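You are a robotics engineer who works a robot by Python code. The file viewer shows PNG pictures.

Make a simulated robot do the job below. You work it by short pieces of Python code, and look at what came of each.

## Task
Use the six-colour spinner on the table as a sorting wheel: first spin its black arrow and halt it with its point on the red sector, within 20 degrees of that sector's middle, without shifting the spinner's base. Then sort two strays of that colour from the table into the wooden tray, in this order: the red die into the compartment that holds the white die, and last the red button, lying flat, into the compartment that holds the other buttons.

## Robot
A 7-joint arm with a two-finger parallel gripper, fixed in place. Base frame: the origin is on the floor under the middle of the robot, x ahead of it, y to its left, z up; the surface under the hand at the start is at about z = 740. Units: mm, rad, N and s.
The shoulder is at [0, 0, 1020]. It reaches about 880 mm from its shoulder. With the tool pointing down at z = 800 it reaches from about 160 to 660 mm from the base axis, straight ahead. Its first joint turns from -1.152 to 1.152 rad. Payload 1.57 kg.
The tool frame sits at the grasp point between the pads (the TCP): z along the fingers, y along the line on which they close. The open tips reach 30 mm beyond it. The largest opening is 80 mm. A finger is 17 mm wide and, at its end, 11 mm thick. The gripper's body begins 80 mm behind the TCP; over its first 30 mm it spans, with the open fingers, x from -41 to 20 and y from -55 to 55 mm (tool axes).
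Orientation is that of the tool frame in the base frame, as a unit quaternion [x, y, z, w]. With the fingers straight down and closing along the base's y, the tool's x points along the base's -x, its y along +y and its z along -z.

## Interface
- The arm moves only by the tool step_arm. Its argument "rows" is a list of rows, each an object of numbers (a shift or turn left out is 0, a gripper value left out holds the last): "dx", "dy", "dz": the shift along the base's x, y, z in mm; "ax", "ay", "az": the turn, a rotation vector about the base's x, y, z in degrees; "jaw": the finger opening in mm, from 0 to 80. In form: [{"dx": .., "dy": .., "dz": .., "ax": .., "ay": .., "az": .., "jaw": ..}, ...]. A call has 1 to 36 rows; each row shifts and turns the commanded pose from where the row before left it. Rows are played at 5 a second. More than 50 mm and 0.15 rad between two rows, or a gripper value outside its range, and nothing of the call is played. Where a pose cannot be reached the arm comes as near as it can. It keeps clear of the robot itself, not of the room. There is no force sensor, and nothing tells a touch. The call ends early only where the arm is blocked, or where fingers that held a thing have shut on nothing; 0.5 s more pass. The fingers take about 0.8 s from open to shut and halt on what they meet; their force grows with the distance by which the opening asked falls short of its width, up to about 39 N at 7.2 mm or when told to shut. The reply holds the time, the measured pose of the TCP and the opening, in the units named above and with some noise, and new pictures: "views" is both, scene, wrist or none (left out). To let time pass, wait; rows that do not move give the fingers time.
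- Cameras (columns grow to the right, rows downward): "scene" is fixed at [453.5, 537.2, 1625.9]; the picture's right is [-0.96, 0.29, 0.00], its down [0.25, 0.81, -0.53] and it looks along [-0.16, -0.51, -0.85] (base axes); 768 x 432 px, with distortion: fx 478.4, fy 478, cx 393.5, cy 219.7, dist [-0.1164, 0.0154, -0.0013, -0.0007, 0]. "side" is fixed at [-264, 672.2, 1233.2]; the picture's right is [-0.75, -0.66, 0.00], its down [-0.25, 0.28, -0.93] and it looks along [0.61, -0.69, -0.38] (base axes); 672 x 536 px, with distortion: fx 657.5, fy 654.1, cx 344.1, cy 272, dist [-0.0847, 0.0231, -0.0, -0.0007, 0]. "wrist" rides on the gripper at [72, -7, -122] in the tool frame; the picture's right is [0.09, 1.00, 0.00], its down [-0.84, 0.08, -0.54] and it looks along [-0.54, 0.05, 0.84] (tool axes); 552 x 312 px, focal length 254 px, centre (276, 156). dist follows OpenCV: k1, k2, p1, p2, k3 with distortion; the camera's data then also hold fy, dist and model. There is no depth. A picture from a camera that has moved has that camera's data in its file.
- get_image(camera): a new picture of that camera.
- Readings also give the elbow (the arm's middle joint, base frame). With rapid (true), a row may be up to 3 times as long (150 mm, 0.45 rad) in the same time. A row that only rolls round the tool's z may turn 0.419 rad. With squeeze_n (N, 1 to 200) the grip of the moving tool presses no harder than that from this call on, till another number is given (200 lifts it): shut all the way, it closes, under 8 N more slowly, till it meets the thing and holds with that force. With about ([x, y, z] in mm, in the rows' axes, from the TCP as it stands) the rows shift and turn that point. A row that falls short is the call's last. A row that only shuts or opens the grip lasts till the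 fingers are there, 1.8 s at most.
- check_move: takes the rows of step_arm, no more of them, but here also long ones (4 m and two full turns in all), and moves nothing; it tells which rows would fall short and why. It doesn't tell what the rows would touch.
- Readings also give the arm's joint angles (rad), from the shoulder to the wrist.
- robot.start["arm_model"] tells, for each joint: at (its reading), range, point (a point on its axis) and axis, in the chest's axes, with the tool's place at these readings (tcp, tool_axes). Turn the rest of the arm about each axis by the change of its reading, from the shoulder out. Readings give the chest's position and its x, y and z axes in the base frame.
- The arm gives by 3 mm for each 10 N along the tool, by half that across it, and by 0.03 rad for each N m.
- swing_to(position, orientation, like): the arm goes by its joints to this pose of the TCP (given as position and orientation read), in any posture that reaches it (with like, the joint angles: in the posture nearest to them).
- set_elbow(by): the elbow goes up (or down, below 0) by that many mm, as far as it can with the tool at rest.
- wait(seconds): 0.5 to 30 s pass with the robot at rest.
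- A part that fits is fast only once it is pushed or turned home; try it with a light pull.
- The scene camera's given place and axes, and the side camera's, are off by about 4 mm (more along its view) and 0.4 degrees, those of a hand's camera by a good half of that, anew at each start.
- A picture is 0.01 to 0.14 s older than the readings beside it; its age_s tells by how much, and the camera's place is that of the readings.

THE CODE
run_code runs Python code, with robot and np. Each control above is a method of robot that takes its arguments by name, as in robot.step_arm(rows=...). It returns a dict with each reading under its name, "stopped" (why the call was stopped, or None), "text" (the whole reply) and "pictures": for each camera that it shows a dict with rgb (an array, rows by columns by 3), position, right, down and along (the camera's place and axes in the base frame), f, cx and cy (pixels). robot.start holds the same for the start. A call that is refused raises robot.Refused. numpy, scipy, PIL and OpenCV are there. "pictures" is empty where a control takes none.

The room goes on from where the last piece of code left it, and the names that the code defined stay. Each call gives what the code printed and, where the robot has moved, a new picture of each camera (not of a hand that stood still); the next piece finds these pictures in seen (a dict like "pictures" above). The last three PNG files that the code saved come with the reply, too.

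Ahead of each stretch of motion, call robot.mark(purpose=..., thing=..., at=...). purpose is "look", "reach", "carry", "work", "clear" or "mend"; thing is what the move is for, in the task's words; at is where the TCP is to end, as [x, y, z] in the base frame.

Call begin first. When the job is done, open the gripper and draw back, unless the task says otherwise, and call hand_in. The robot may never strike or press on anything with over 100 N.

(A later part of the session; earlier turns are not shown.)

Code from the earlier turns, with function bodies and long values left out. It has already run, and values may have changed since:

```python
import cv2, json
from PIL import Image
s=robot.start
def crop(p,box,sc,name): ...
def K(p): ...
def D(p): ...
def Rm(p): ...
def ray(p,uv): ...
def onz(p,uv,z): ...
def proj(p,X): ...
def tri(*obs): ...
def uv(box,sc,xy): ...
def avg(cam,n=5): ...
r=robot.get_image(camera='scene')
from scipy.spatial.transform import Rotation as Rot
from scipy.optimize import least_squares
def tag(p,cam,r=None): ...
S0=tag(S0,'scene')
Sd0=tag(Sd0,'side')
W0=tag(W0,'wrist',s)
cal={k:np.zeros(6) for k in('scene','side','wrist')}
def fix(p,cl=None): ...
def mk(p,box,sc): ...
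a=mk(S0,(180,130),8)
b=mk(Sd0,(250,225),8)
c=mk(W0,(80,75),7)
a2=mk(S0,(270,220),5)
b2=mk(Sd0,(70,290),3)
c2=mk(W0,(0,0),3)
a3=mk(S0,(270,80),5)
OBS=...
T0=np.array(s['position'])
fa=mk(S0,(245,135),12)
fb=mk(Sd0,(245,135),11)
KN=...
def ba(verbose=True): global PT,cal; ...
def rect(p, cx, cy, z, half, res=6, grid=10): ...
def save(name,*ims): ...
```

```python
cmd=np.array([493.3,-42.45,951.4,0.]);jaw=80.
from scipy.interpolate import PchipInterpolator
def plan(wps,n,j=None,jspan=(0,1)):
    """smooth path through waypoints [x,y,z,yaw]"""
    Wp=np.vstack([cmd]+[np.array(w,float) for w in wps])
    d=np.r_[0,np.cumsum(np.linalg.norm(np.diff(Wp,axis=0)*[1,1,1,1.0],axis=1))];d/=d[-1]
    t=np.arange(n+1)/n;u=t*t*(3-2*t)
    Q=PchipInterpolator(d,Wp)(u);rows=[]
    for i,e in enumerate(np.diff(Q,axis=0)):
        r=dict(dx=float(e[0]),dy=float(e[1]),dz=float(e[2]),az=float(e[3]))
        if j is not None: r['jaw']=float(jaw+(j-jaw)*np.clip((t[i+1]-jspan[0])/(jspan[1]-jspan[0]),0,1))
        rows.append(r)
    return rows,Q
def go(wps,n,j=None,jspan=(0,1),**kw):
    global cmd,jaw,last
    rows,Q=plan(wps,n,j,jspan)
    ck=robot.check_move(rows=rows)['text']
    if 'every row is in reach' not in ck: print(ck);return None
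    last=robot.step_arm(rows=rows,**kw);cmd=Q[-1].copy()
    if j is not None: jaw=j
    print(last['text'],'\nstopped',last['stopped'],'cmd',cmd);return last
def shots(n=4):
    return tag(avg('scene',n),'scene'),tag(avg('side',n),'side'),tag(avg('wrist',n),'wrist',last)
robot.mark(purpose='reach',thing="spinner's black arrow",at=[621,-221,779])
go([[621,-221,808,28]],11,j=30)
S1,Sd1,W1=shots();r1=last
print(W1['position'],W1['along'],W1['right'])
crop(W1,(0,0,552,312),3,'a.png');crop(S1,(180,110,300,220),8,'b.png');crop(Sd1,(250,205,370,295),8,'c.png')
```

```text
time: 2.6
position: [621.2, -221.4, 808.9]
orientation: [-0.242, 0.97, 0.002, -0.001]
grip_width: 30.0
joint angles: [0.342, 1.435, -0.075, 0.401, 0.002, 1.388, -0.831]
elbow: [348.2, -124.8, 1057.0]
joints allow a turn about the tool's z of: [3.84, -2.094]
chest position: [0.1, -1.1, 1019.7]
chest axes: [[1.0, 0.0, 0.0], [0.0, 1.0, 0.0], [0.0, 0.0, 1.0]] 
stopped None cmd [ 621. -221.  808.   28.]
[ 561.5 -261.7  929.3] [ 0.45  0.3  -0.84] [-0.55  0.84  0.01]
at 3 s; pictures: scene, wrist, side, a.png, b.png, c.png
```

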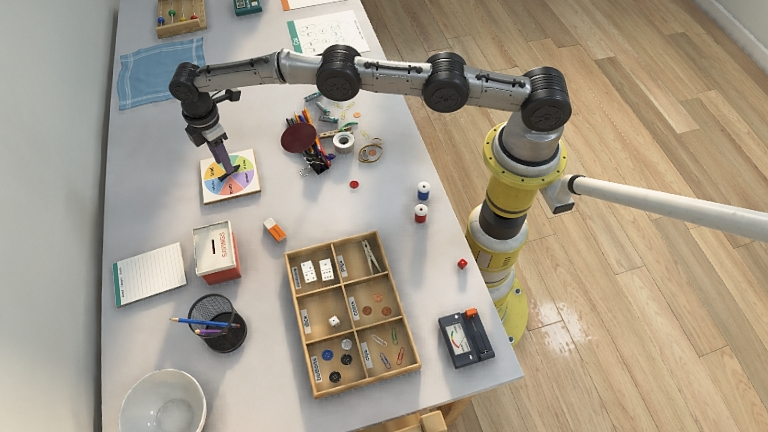

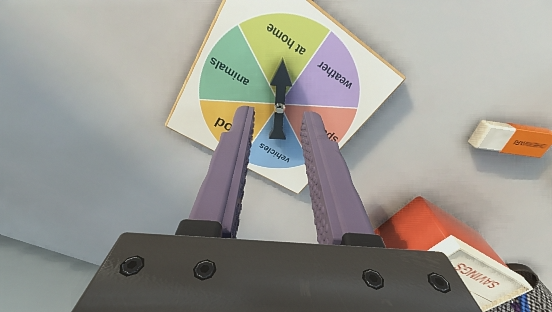

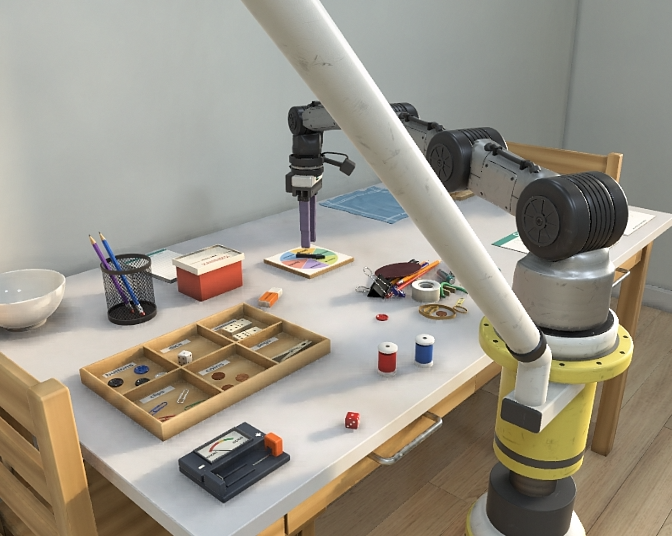

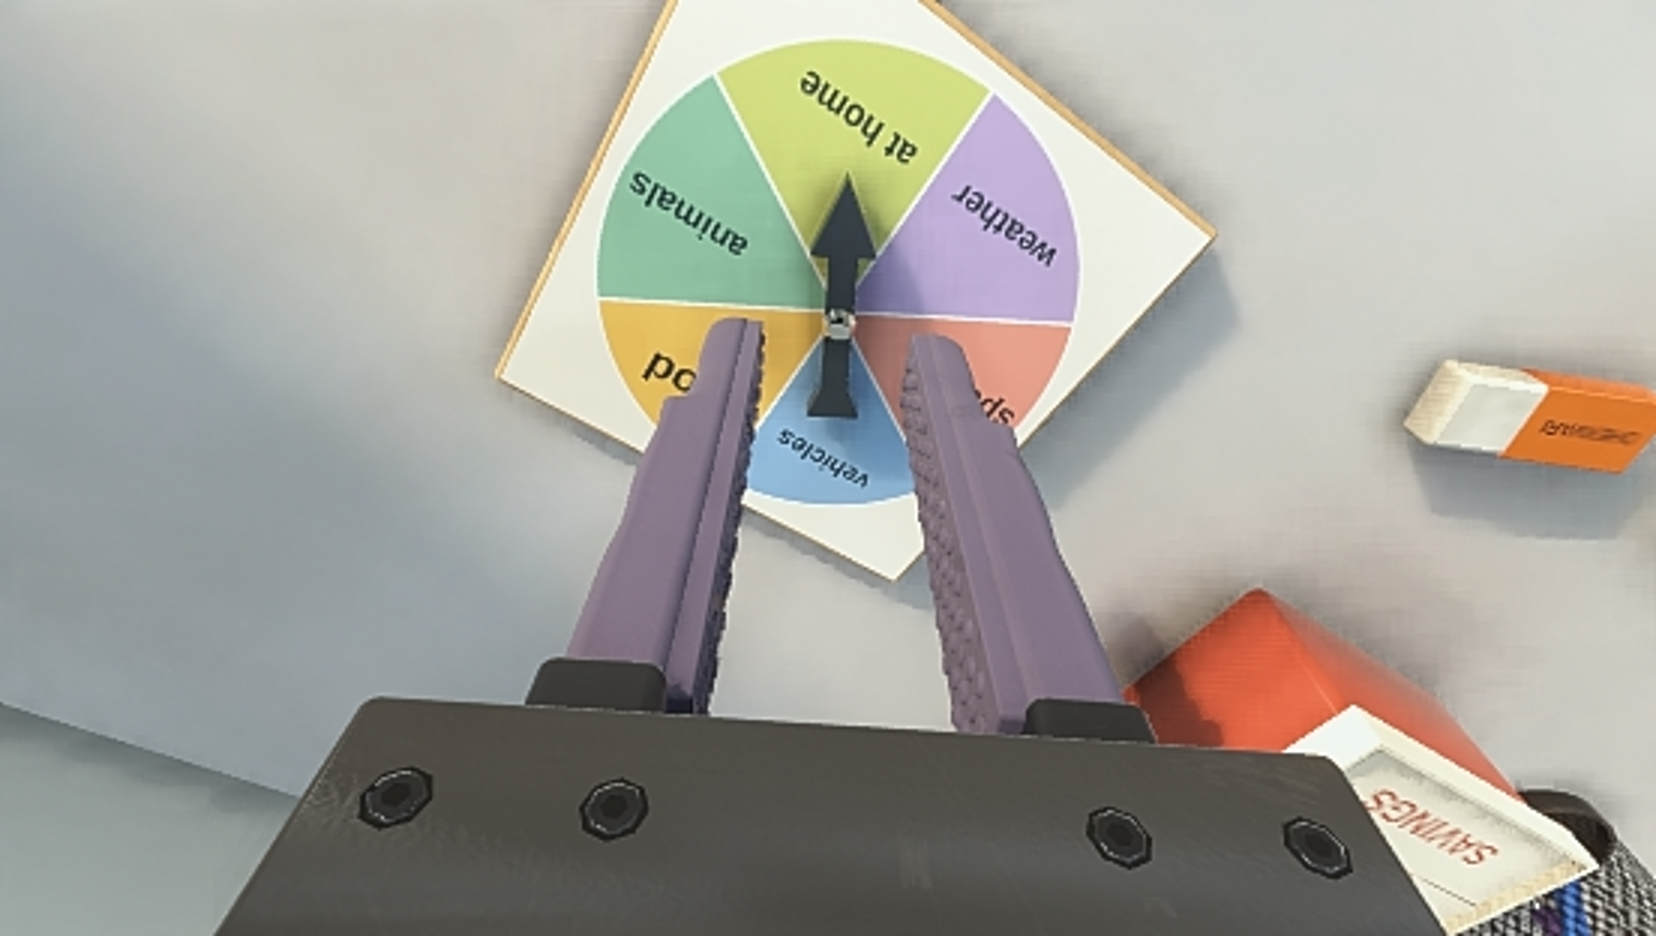

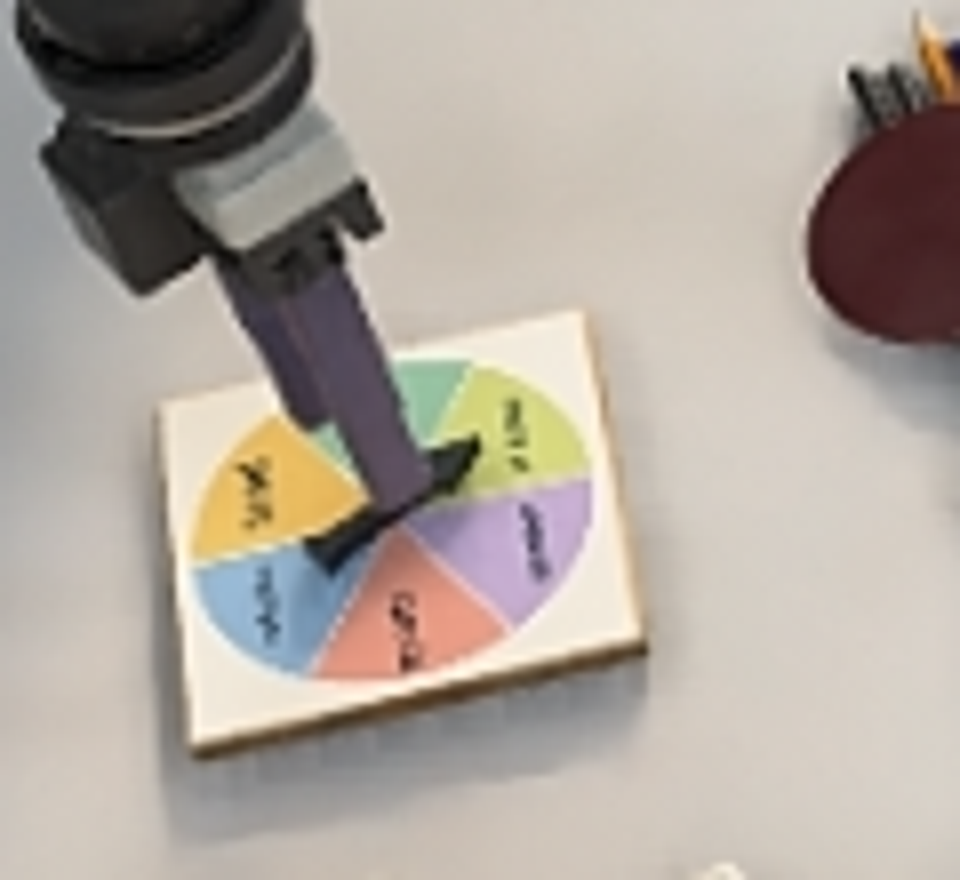

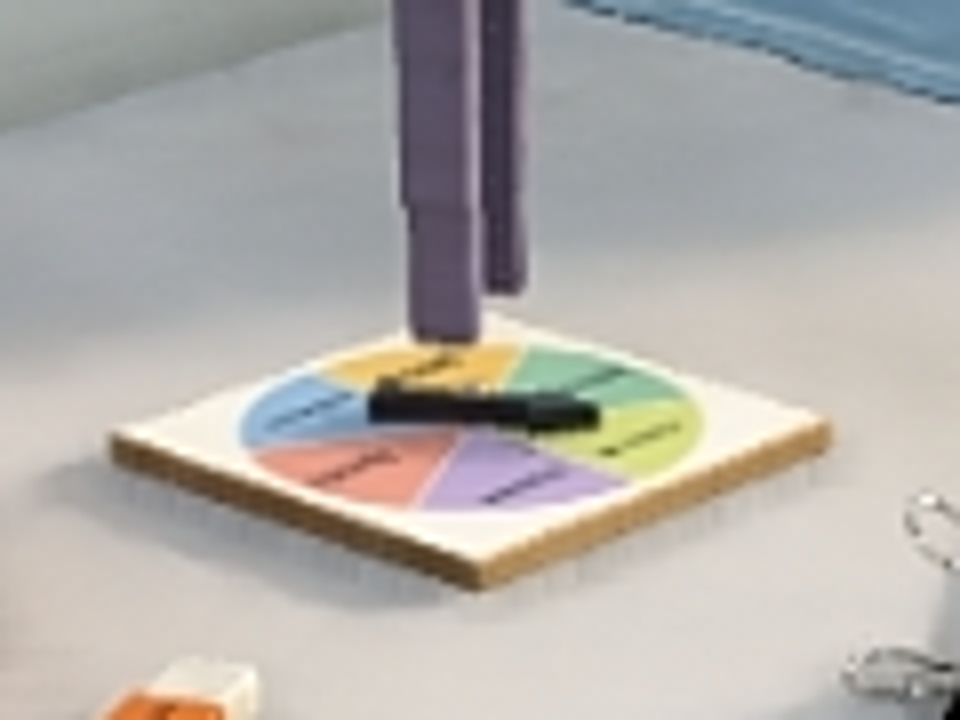

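```python
w=mk(W1,(0,0),3)
for n,xy in {'c-+':(1213,237),'c+-':(499,377),'c++':(894,580),'hub':(839,324),'r/p':(1072,324),'p/lg':(992,92),'lg/g':(717,74),'g/y':(599,299)}.items():
    print(n,(proj(fix(W1),PT[n])-w(*xy)[1])); OBS[n].append(w(*xy))
def toolpt(Wp,v): return Wp['tcp']+Wp['Rt']@np.array(v,float)
KN+= [(mk(Sd1,(250,205),8)(444,342),toolpt(W1,[0,26,30]))]
ba()
save('a.png',rect(W1,621,-221,PT['hub'][2]-1,45,10))
```

```text
c-+ [-0.84 -1.04]
c+- [-2.22 -0.67]
c++ [-0.19  0.73]
hub [ 0.2  -0.49]
r/p [-2.17 -0.64]
p/lg [-1.39  0.96]
lg/g [-2.64 -0.22]
g/y [-0.38 -0.94]
scene [-1.38 -0.06 -0.11] [0.07 0.47 0.39]
side [ 2.19  0.93 -4.06] [-0.01  0.34 -0.09]
wrist [-2.41 -1.29  0.82] [-0.1  -0.08 -0.07]
c-- [ 556.16 -284.92  746.46] sd [0.97 0.93 0.97] [0.2, 0.3, 0.3]
c-+ [ 556.16 -155.6   746.45] sd [0.71 0.67 0.94] [0.5, 0.4, 0.1, 0.2]
c++ [ 685.41 -155.56  746.34] sd [0.89 0.75 0.97] [0.2, 0.7, 0.4]
c+- [ 684.92 -284.75  746.53] sd [0.79 0.6  0.98] [0.2, 0.3, 0.4, 0.2]
hub [ 620.61 -220.07  755.24] sd [0.73 0.56 1.23] [0.2, 0.6, 0.7, 0.1]
r/p [ 591.05 -168.68  746.54] sd [0.69 0.64 0.95] [0.4, 0.4, 0.2, 0.2]
r/b [ 649.84 -168.28  746.49] sd [1.28 1.55 0.98] [0.5, 0.4]
p/lg [ 561.4  -219.76  746.41] sd [0.71 0.59 0.96] [0.7, 1.3, 0.0, 0.3]
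lg/g [ 590.97 -271.23  746.56] sd [0.71 0.57 0.98] [0.5, 0.2, 0.1, 0.2]
g/y [ 650.62 -271.45  746.47] sd [0.74 0.58 0.98] [0.2, 0.2, 0.5, 0.2]
x1 [430.95 130.56 760.02] sd [0.92 0.93 1.3 ] [0.4, 0.2, 0.1]
x2 [430.76 228.28 759.76] sd [1.03 1.08 1.29] [0.3, 0.4, 0.2]
t+- [528.56  31.24 760.23] sd [1.28 1.38 1.56] [0.2, 0.1]
t-- [330.92  30.98 761.69] sd [1.23 1.55 1.63] [0.3, 0.2]
t-+ [330.49 328.2  763.17] sd [1.44 1.34 1.68] [0.0, 0.0]
t++ [529.22 329.77 760.91] sd [1.49 1.58 1.83] [2.1, 0.5]
wdie [463.57 199.64 759.1 ] sd [1.   0.98 1.27] [0.1, 0.1, 0.1]
blue [490.32 257.39 744.73] sd [1.1  1.06 1.36] [0.1, 0.2, 0.1]
blk1 [486.16 301.16 745.05] sd [1.16 1.15 1.4 ] [0.3, 0.2, 0.1]
blk2 [458.4  275.32 744.33] sd [1.13 1.27 1.58] [0.1, 0.0]
dom [453.14  74.01 750.88] sd [0.92 0.93 1.8 ] [0.1, 0.1]
btn [ 345.67 -113.62  741.7 ] sd [1.25 1.77 1.74] [0.1, 0.1]
spb [205.97 -35.65 781.52] sd [1.27 1.79 1.84] [0.0, 0.0]
spr [230.74  19.56 781.87] sd [1.25 1.65 1.74] [0.0, 0.0]
rdie [183.24 150.93 755.37] sd [1.4  1.59 1.84] [0.0, 0.0]
[array([0.4, 0.2]), array([-0.6,  0.2]), array([-0.1, -0.3]), array([0.4, 0.5]), array([-1.6, -0.7]), array([-0.1, -0.6])]
at 3 s; pictures: a.png
```

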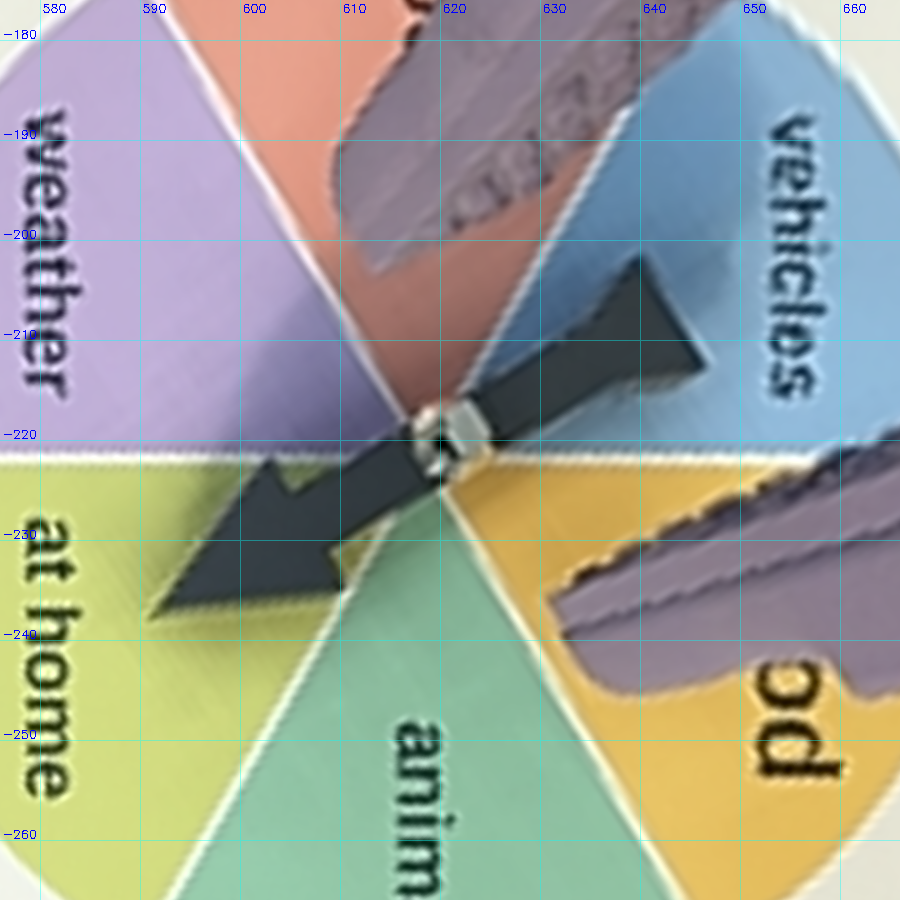

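```python
robot.mark(purpose='reach',thing="spinner's black arrow",at=[620.7,-220.1,779.5])
go([[620.5,-219.8,778.7,30]],7,j=10.5,jspan=(0.15,1),squeeze_n=8)
S2,Sd2,W2=shots()
print(toolpt(W2,[0,0,30]))
crop(W2,(176,20,376,190),5,'a.png');crop(Sd2,(250,205,370,295),8,'c.png')
```

```text
time: 4.4
position: [620.3, -219.3, 778.4]
orientation: [-0.258, 0.966, 0.001, 0.0]
grip_width: 12.0
joint angles: [0.34, 1.436, -0.037, 0.433, 0.0, 1.307, -0.862]
elbow: [349.3, -125.6, 1048.3]
joints allow a turn about the tool's z of: [3.84, -2.094]
chest position: [0.1, -1.1, 1019.7]
chest axes: [[1.0, 0.0, 0.0], [0.0, 1.0, 0.0], [0.0, 0.0, 1.0]] 
stopped None cmd [ 620.5 -219.8  778.7   30. ]
[ 620.28 -219.24  748.4 ]
at 5 s; pictures: scene, wrist, side, a.png, c.png
```

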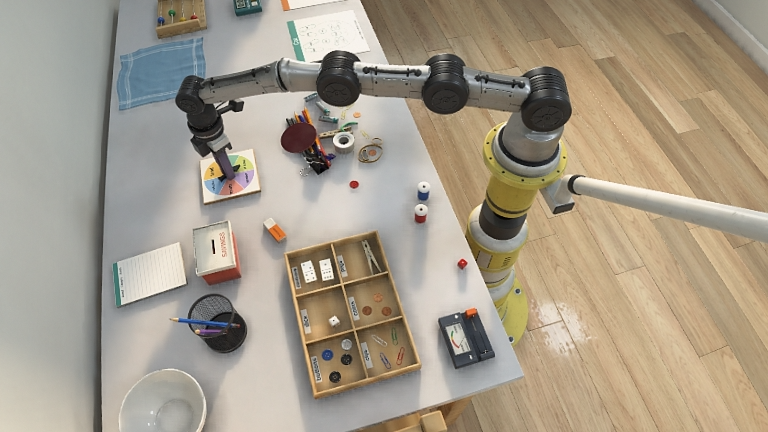

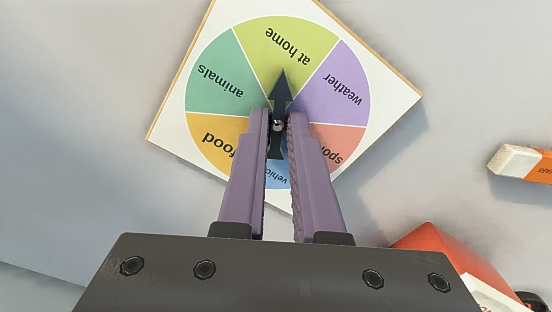

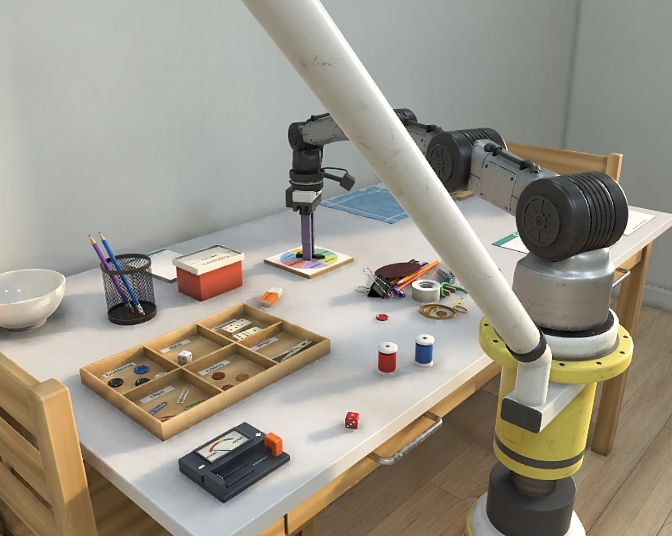

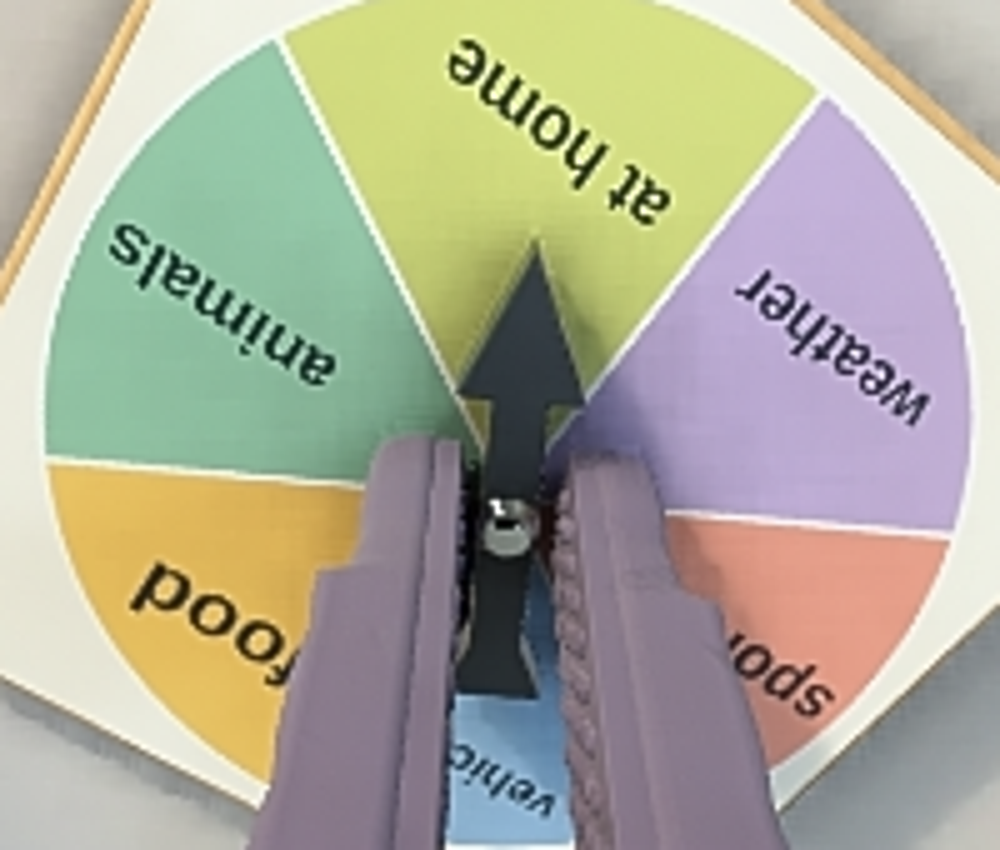

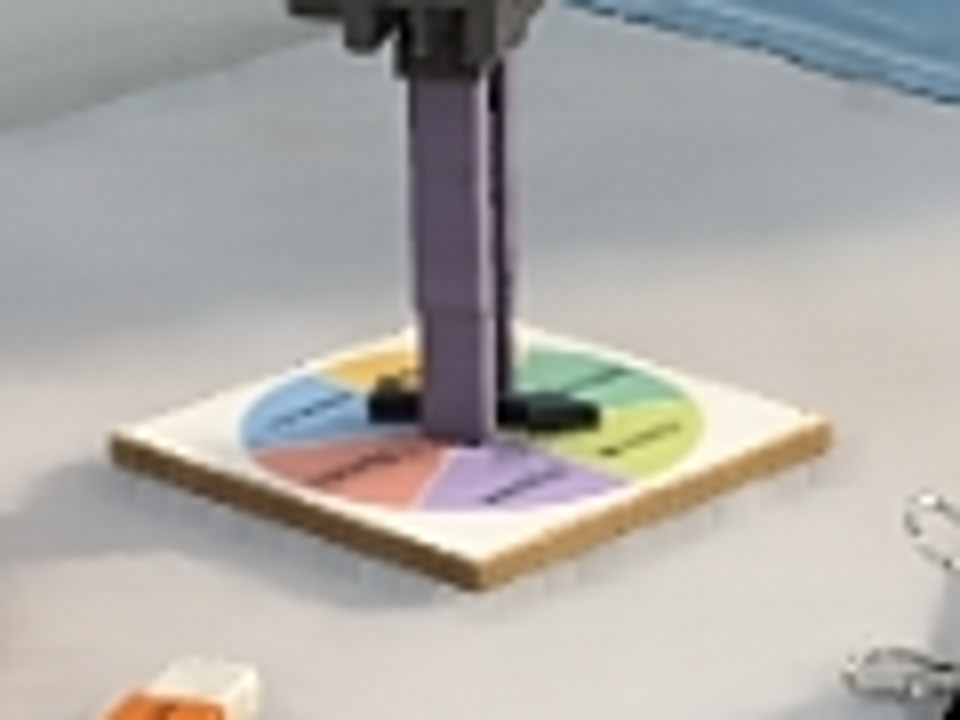

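```python
robot.mark(purpose='work',thing="spinner's black arrow",at=[620.7,-220.1,779.5])
go([[620.7,-220.2,779.7,25],[620.7,-220.2,779.7,-100]],17)
S3,Sd3,W3=shots()
print(toolpt(W3,[0,0,30]))
save('a.png',rect(W3,621,-220,754.3,75,6),rect(S3,621,-220,746.5,75,6));crop(Sd3,(250,205,370,295),8,'c.png')
```

```text
time: 8.6
position: [620.0, -218.9, 779.4]
orientation: [0.768, 0.641, -0.003, 0.0]
grip_width: 11.3
joint angles: [0.339, 1.452, -0.044, 0.407, -0.003, 1.332, 1.412]
elbow: [347.6, -122.8, 1044.7]
joints allow a turn about the tool's z of: [1.571, -4.363]
chest position: [0.1, -1.1, 1019.7]
chest axes: [[1.0, 0.0, 0.0], [0.0, 1.0, 0.0], [0.0, 0.0, 1.0]] 
stopped None cmd [ 620.7 -220.2  779.7 -100. ]
[ 619.86 -219.02  749.4 ]
at 9 s; pictures: scene, wrist, side, a.png, c.png
```

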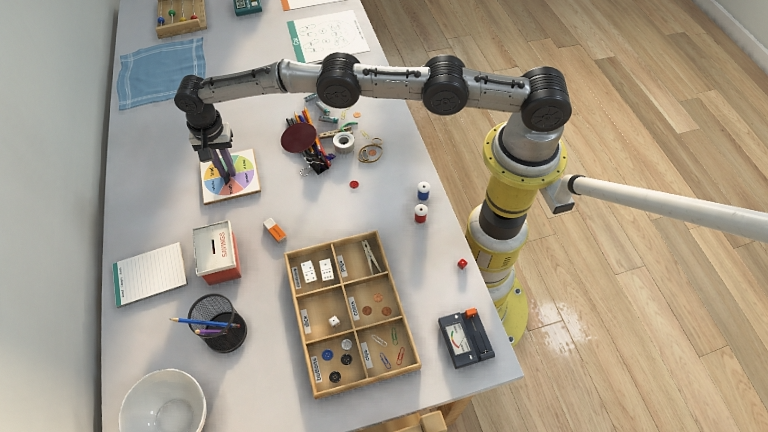

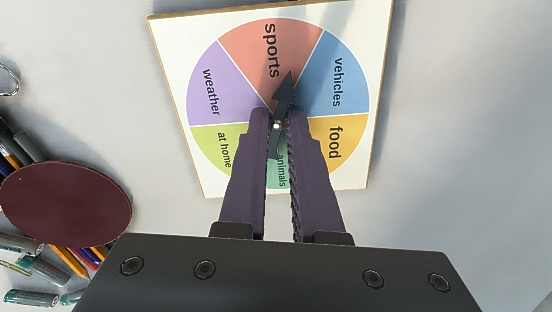

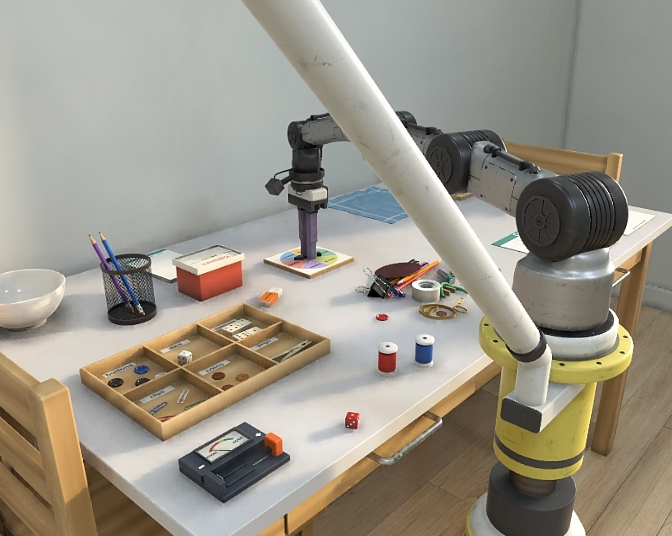

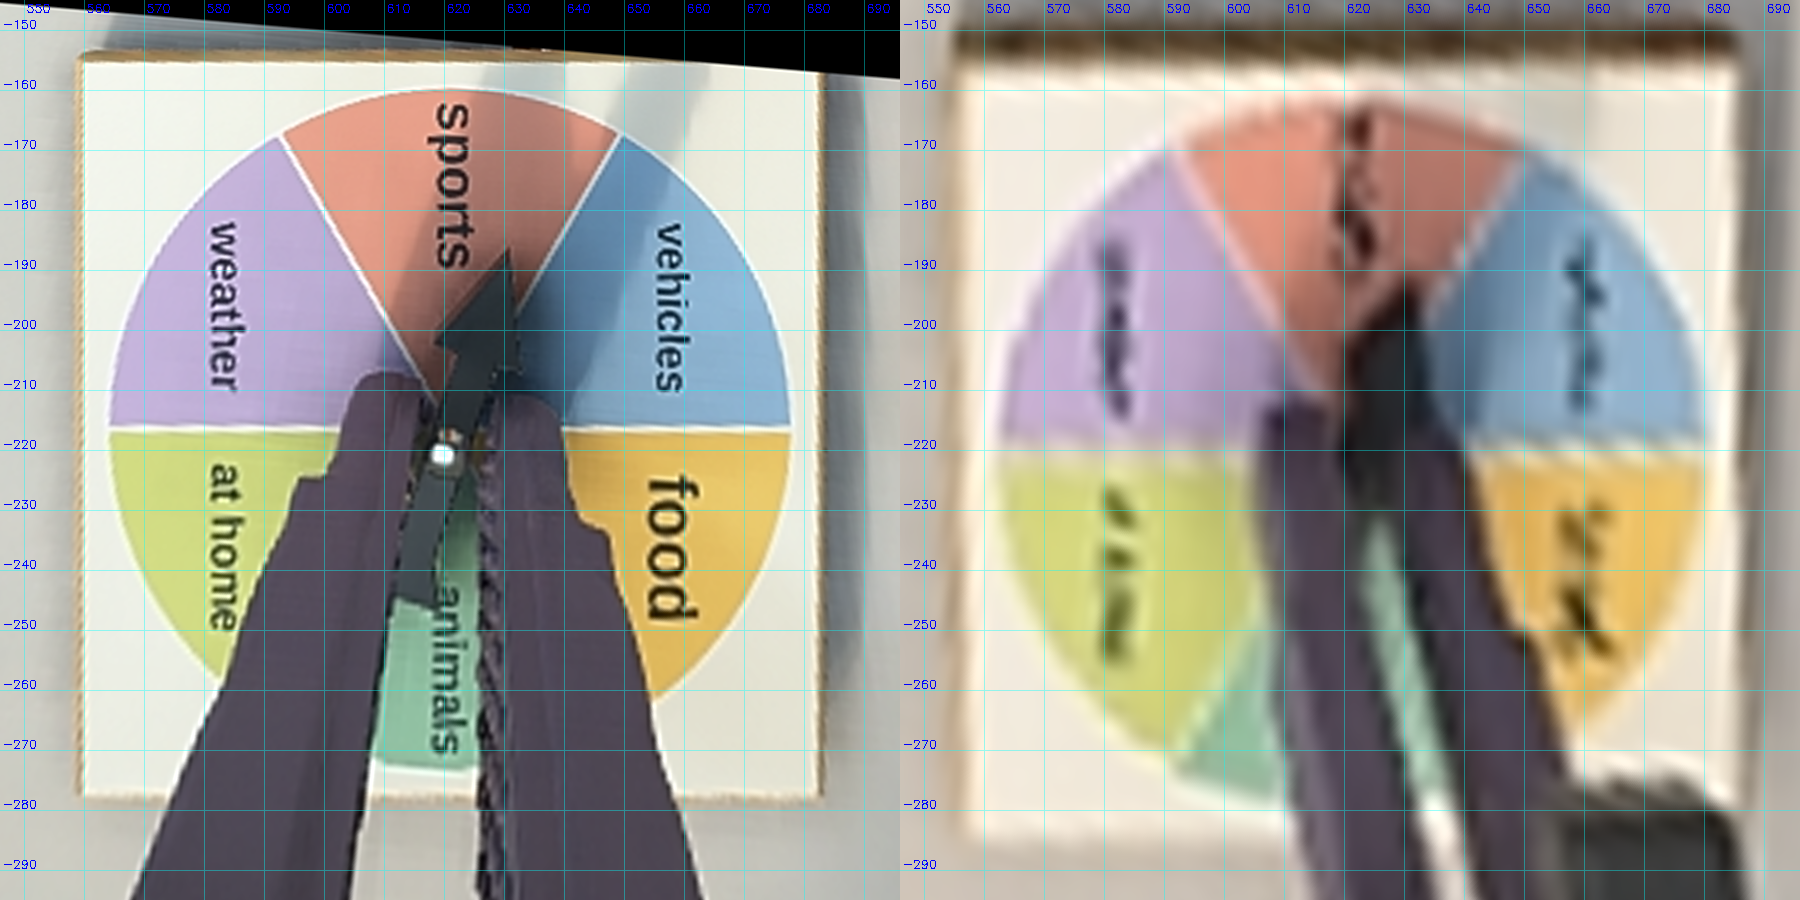

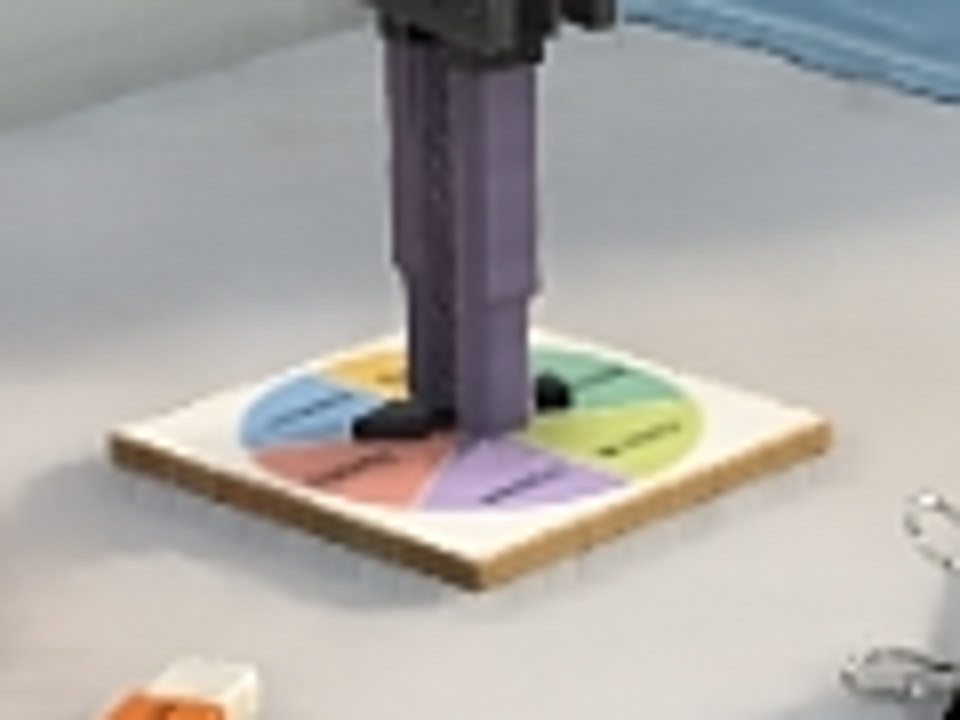

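```python
robot.mark(purpose='work',thing="spinner's black arrow",at=[620.7,-220.1,779.5])
go([[620.9,-220.4,779.7,-86]],8)
S3,Sd3,W3=shots()
print(toolpt(W3,[0,0,30]))
save('a.png',rect(W3,621,-220,754.3,75,6),rect(S3,621,-220,746.5,75,6))
```

```text
time: 10.4
position: [621.2, -219.7, 779.5]
orientation: [0.683, 0.73, -0.003, 0.0]
grip_width: 11.3
joint angles: [0.339, 1.449, -0.04, 0.41, -0.003, 1.326, 1.168]
elbow: [347.6, -122.8, 1044.7]
joints allow a turn about the tool's z of: [1.745, -4.014]
chest position: [0.1, -1.1, 1019.7]
chest axes: [[1.0, 0.0, 0.0], [0.0, 1.0, 0.0], [0.0, 0.0, 1.0]] 
stopped None cmd [ 620.9 -220.4  779.7  -86. ]
[ 621.08 -219.83  749.5 ]
at 10 s; pictures: scene, wrist, side, a.png
```

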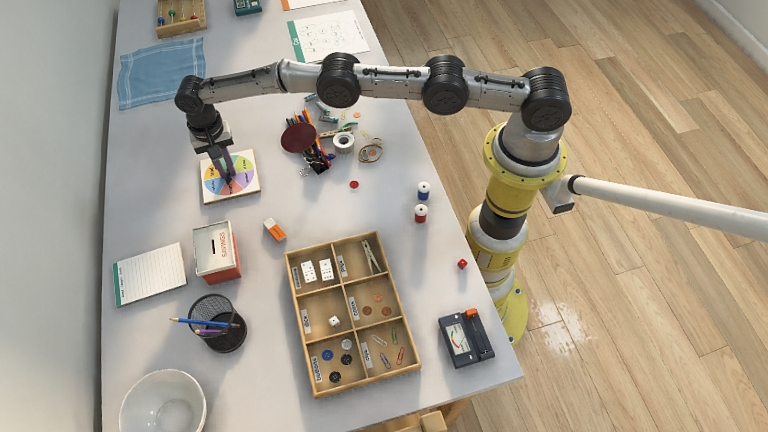

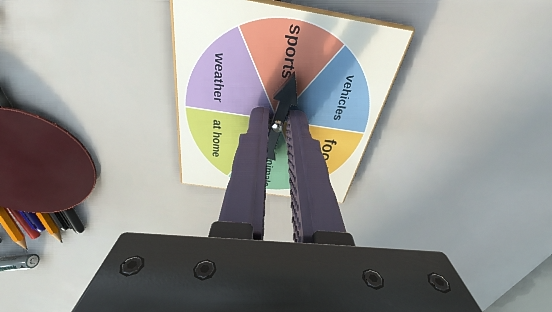

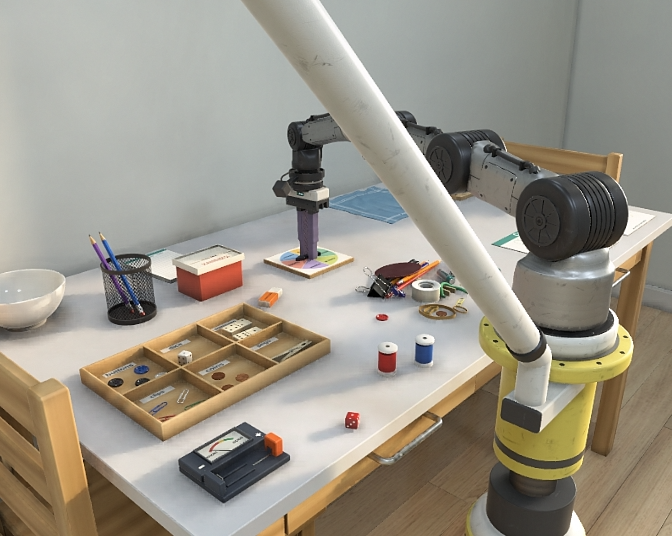

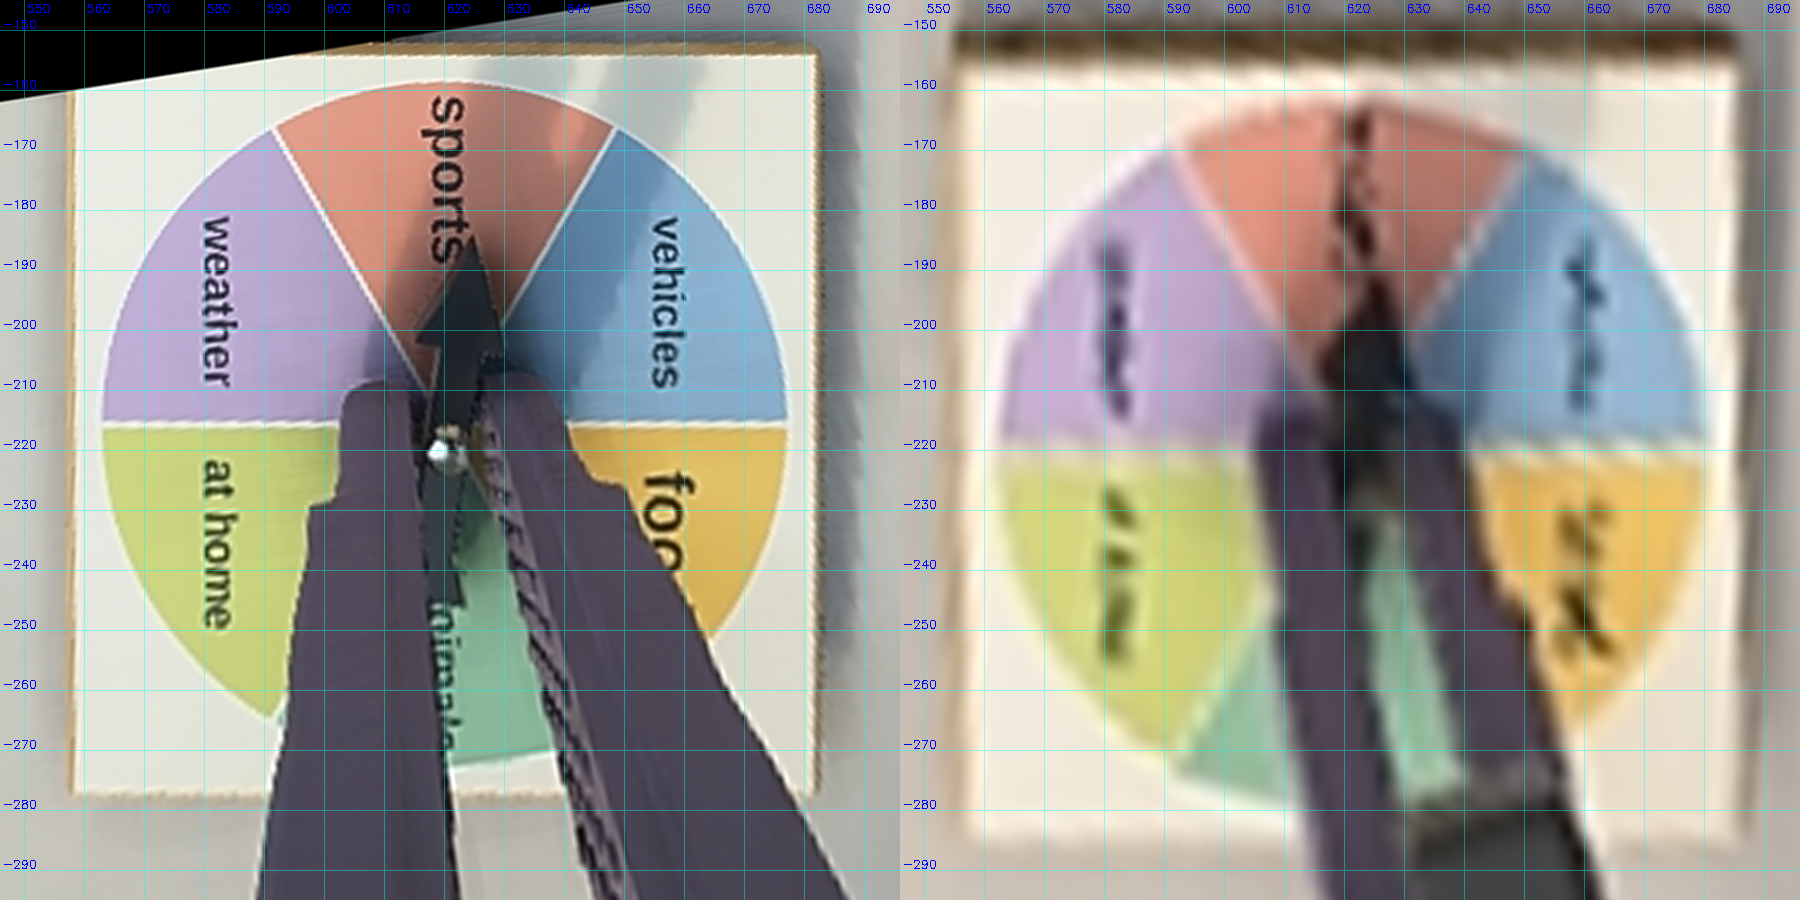

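```python
robot.mark(purpose='clear',thing="spinner's black arrow",at=[618,-218,815])
rows=[dict(jaw=22),dict(dz=4,jaw=28),dict(dz=10,jaw=34),dict(dx=-1,dy=1,dz=13,jaw=40),dict(dx=-2,dy=1.5,dz=8.3)]
last=robot.step_arm(rows=rows);cmd+=[-3,2.5,35.3,0];jaw=40;print(last['text'])
S4,Sd4,W4=shots()
save('a.png',rect(W4,621,-220,754.3,75,6),rect(S4,621,-220,746.5,75,6))
rows,Q=plan([[540,-150,862,-80],[270,80,868,-62],[183.2,151,815,-57]],21)
print(Q);print(robot.check_move(rows=rows)['text'])
print(tri((fix(S0),(572,183)),(fix(Sd0),(530,350))))
```

```text
time: 12.2
position: [618.3, -217.4, 814.7]
orientation: [0.683, 0.73, -0.003, 0.0]
grip_width: 40.3
joint angles: [0.337, 1.351, -0.024, 0.48, -0.005, 1.337, 1.169]
elbow: [343.6, -120.6, 1075.9]
joints allow a turn about the tool's z of: [1.745, -4.014]
chest position: [0.1, -1.1, 1019.7]
chest axes: [[1.0, 0.0, 0.0], [0.0, 1.0, 0.0], [0.0, 0.0, 1.0]]
[[ 617.9  -217.9   815.    -86.  ]
 [ 615.29 -215.61  817.01  -85.79]
 [ 607.8  -209.05  822.99  -85.2 ]
 [ 595.89 -198.62  832.71  -84.25]
 [ 579.96 -184.7   844.95  -83.01]
 [ 560.33 -167.61  856.62  -81.51]
 [ 537.22 -147.6   862.15  -79.8 ]
 [ 510.84 -124.83  863.43  -77.91]
 [ 481.69  -99.71  864.6   -75.85]
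 [ 450.43  -72.85  865.61  -73.69]
 [ 417.84  -44.93  866.45  -71.48]
 [ 384.81  -16.74  867.09  -69.29]
 [ 352.21   10.95  867.54  -67.16]
 [ 320.91   37.39  867.83  -65.16]
 [ 291.7    61.91  867.97  -63.33]
 [ 265.26   83.94  867.75  -61.71]
 [ 241.95  103.18  860.04  -60.32]
 [ 222.    119.51  846.95  -59.17]
 [ 205.73  132.75  833.8   -58.25]
 [ 193.54  142.63  823.48  -57.57]
 [ 185.87  148.84  817.14  -57.15]
 [ 183.2   151.    815.    -57.  ]]
every row is in reach
(array([-26.9 , 127.08, 915.52]), [1.1, 1.1])
at 12 s; pictures: scene, wrist, side, a.png
```

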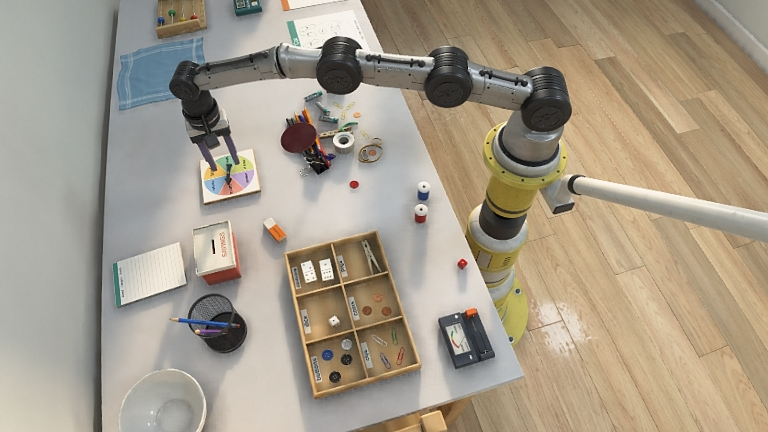

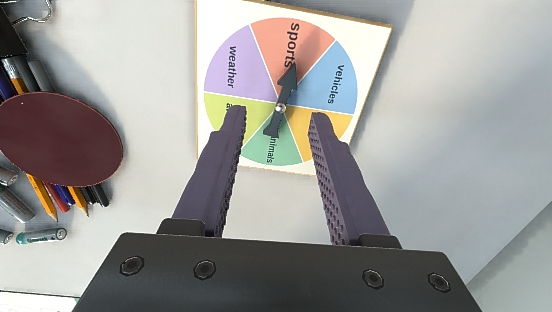

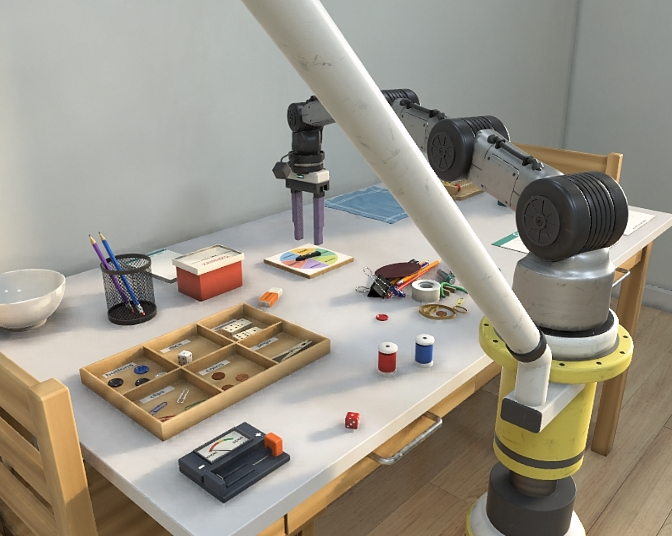

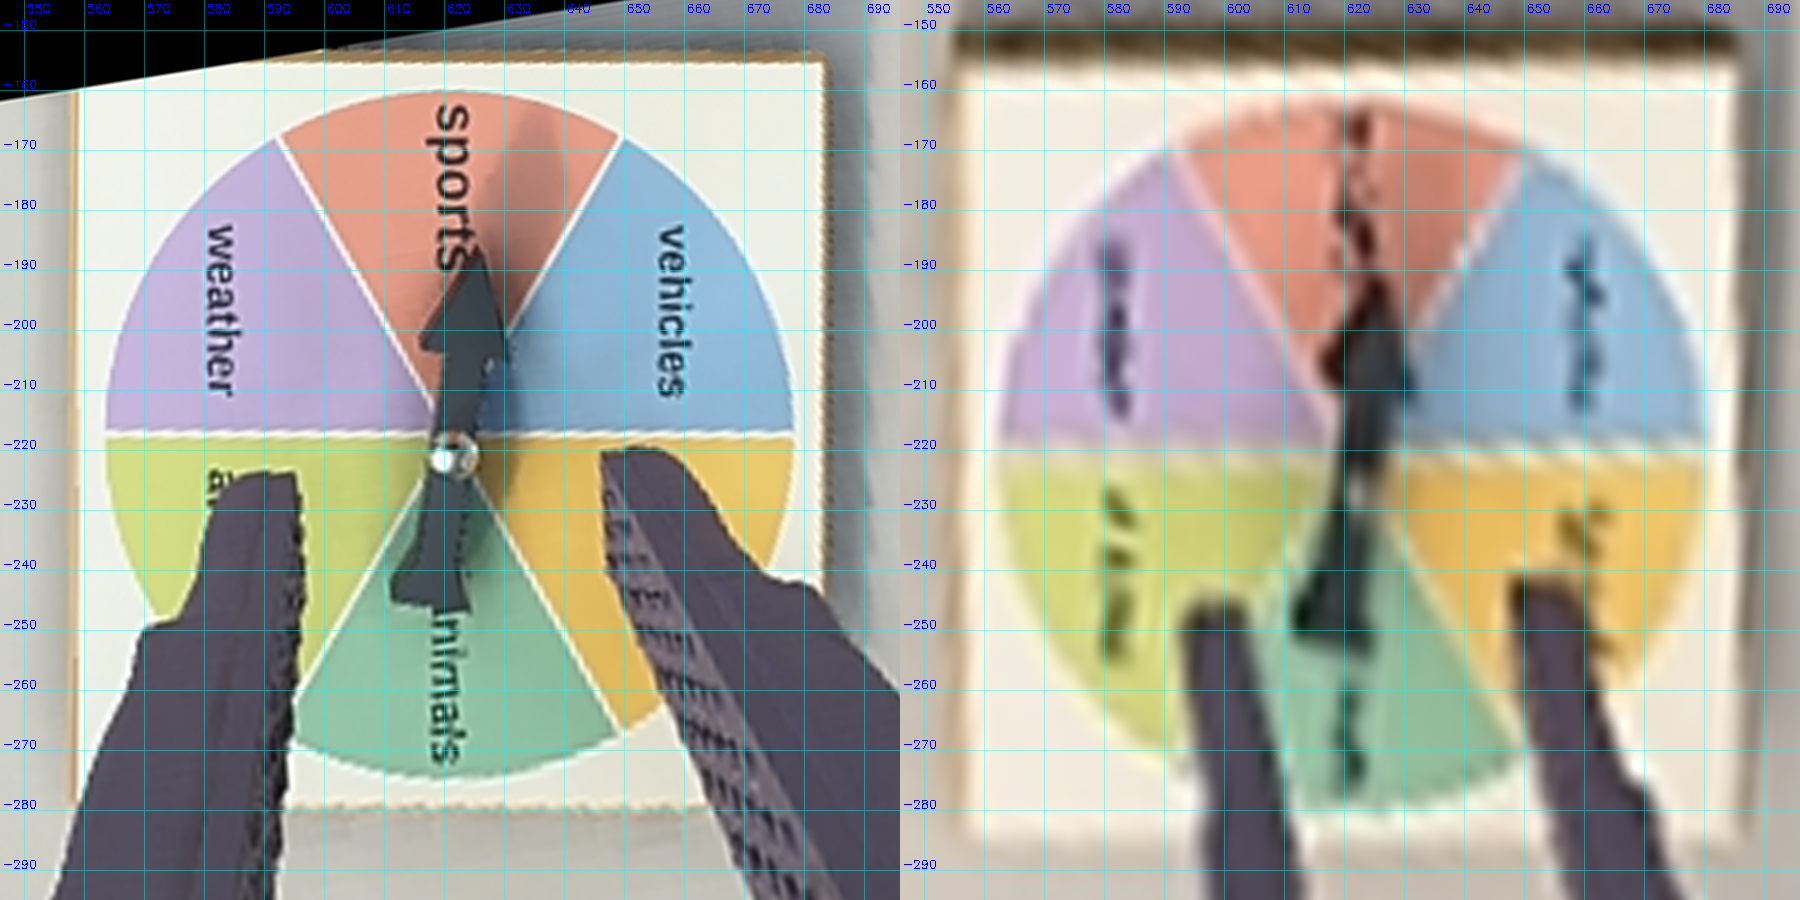

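```python
robot.mark(purpose='reach',thing="red die",at=[183,151,772])
go([[540,-150,862,-80],[270,80,868,-62],[183.2,151,808,-57]],20)
S5,Sd5,W5=shots()
print(toolpt(W5,[0,0,30]))
save('a.png',rect(W5,183,151,755.4,30,12));crop(W5,(0,0,552,312),3,'b.png');crop(Sd5,(300,350,400,450),9,'c.png')
```

```text
time: 16.5
position: [183.6, 152.5, 809.4]
orientation: [0.478, 0.878, -0.001, 0.0]
grip_width: 40.3
joint angles: [-0.691, 0.068, 0.735, 2.183, 0.003, 0.161, 1.684]
elbow: [125.4, 105.7, 1311.4]
joints allow a turn about the tool's z of: [1.222, -4.712]
chest position: [0.1, -1.1, 1019.7]
chest axes: [[1.0, 0.0, 0.0], [0.0, 1.0, 0.0], [0.0, 0.0, 1.0]] 
stopped None cmd [183.2 151.  808.  -57. ]
[183.57 152.45 779.4 ]
at 17 s; pictures: scene, wrist, side, a.png, b.png, c.png
```

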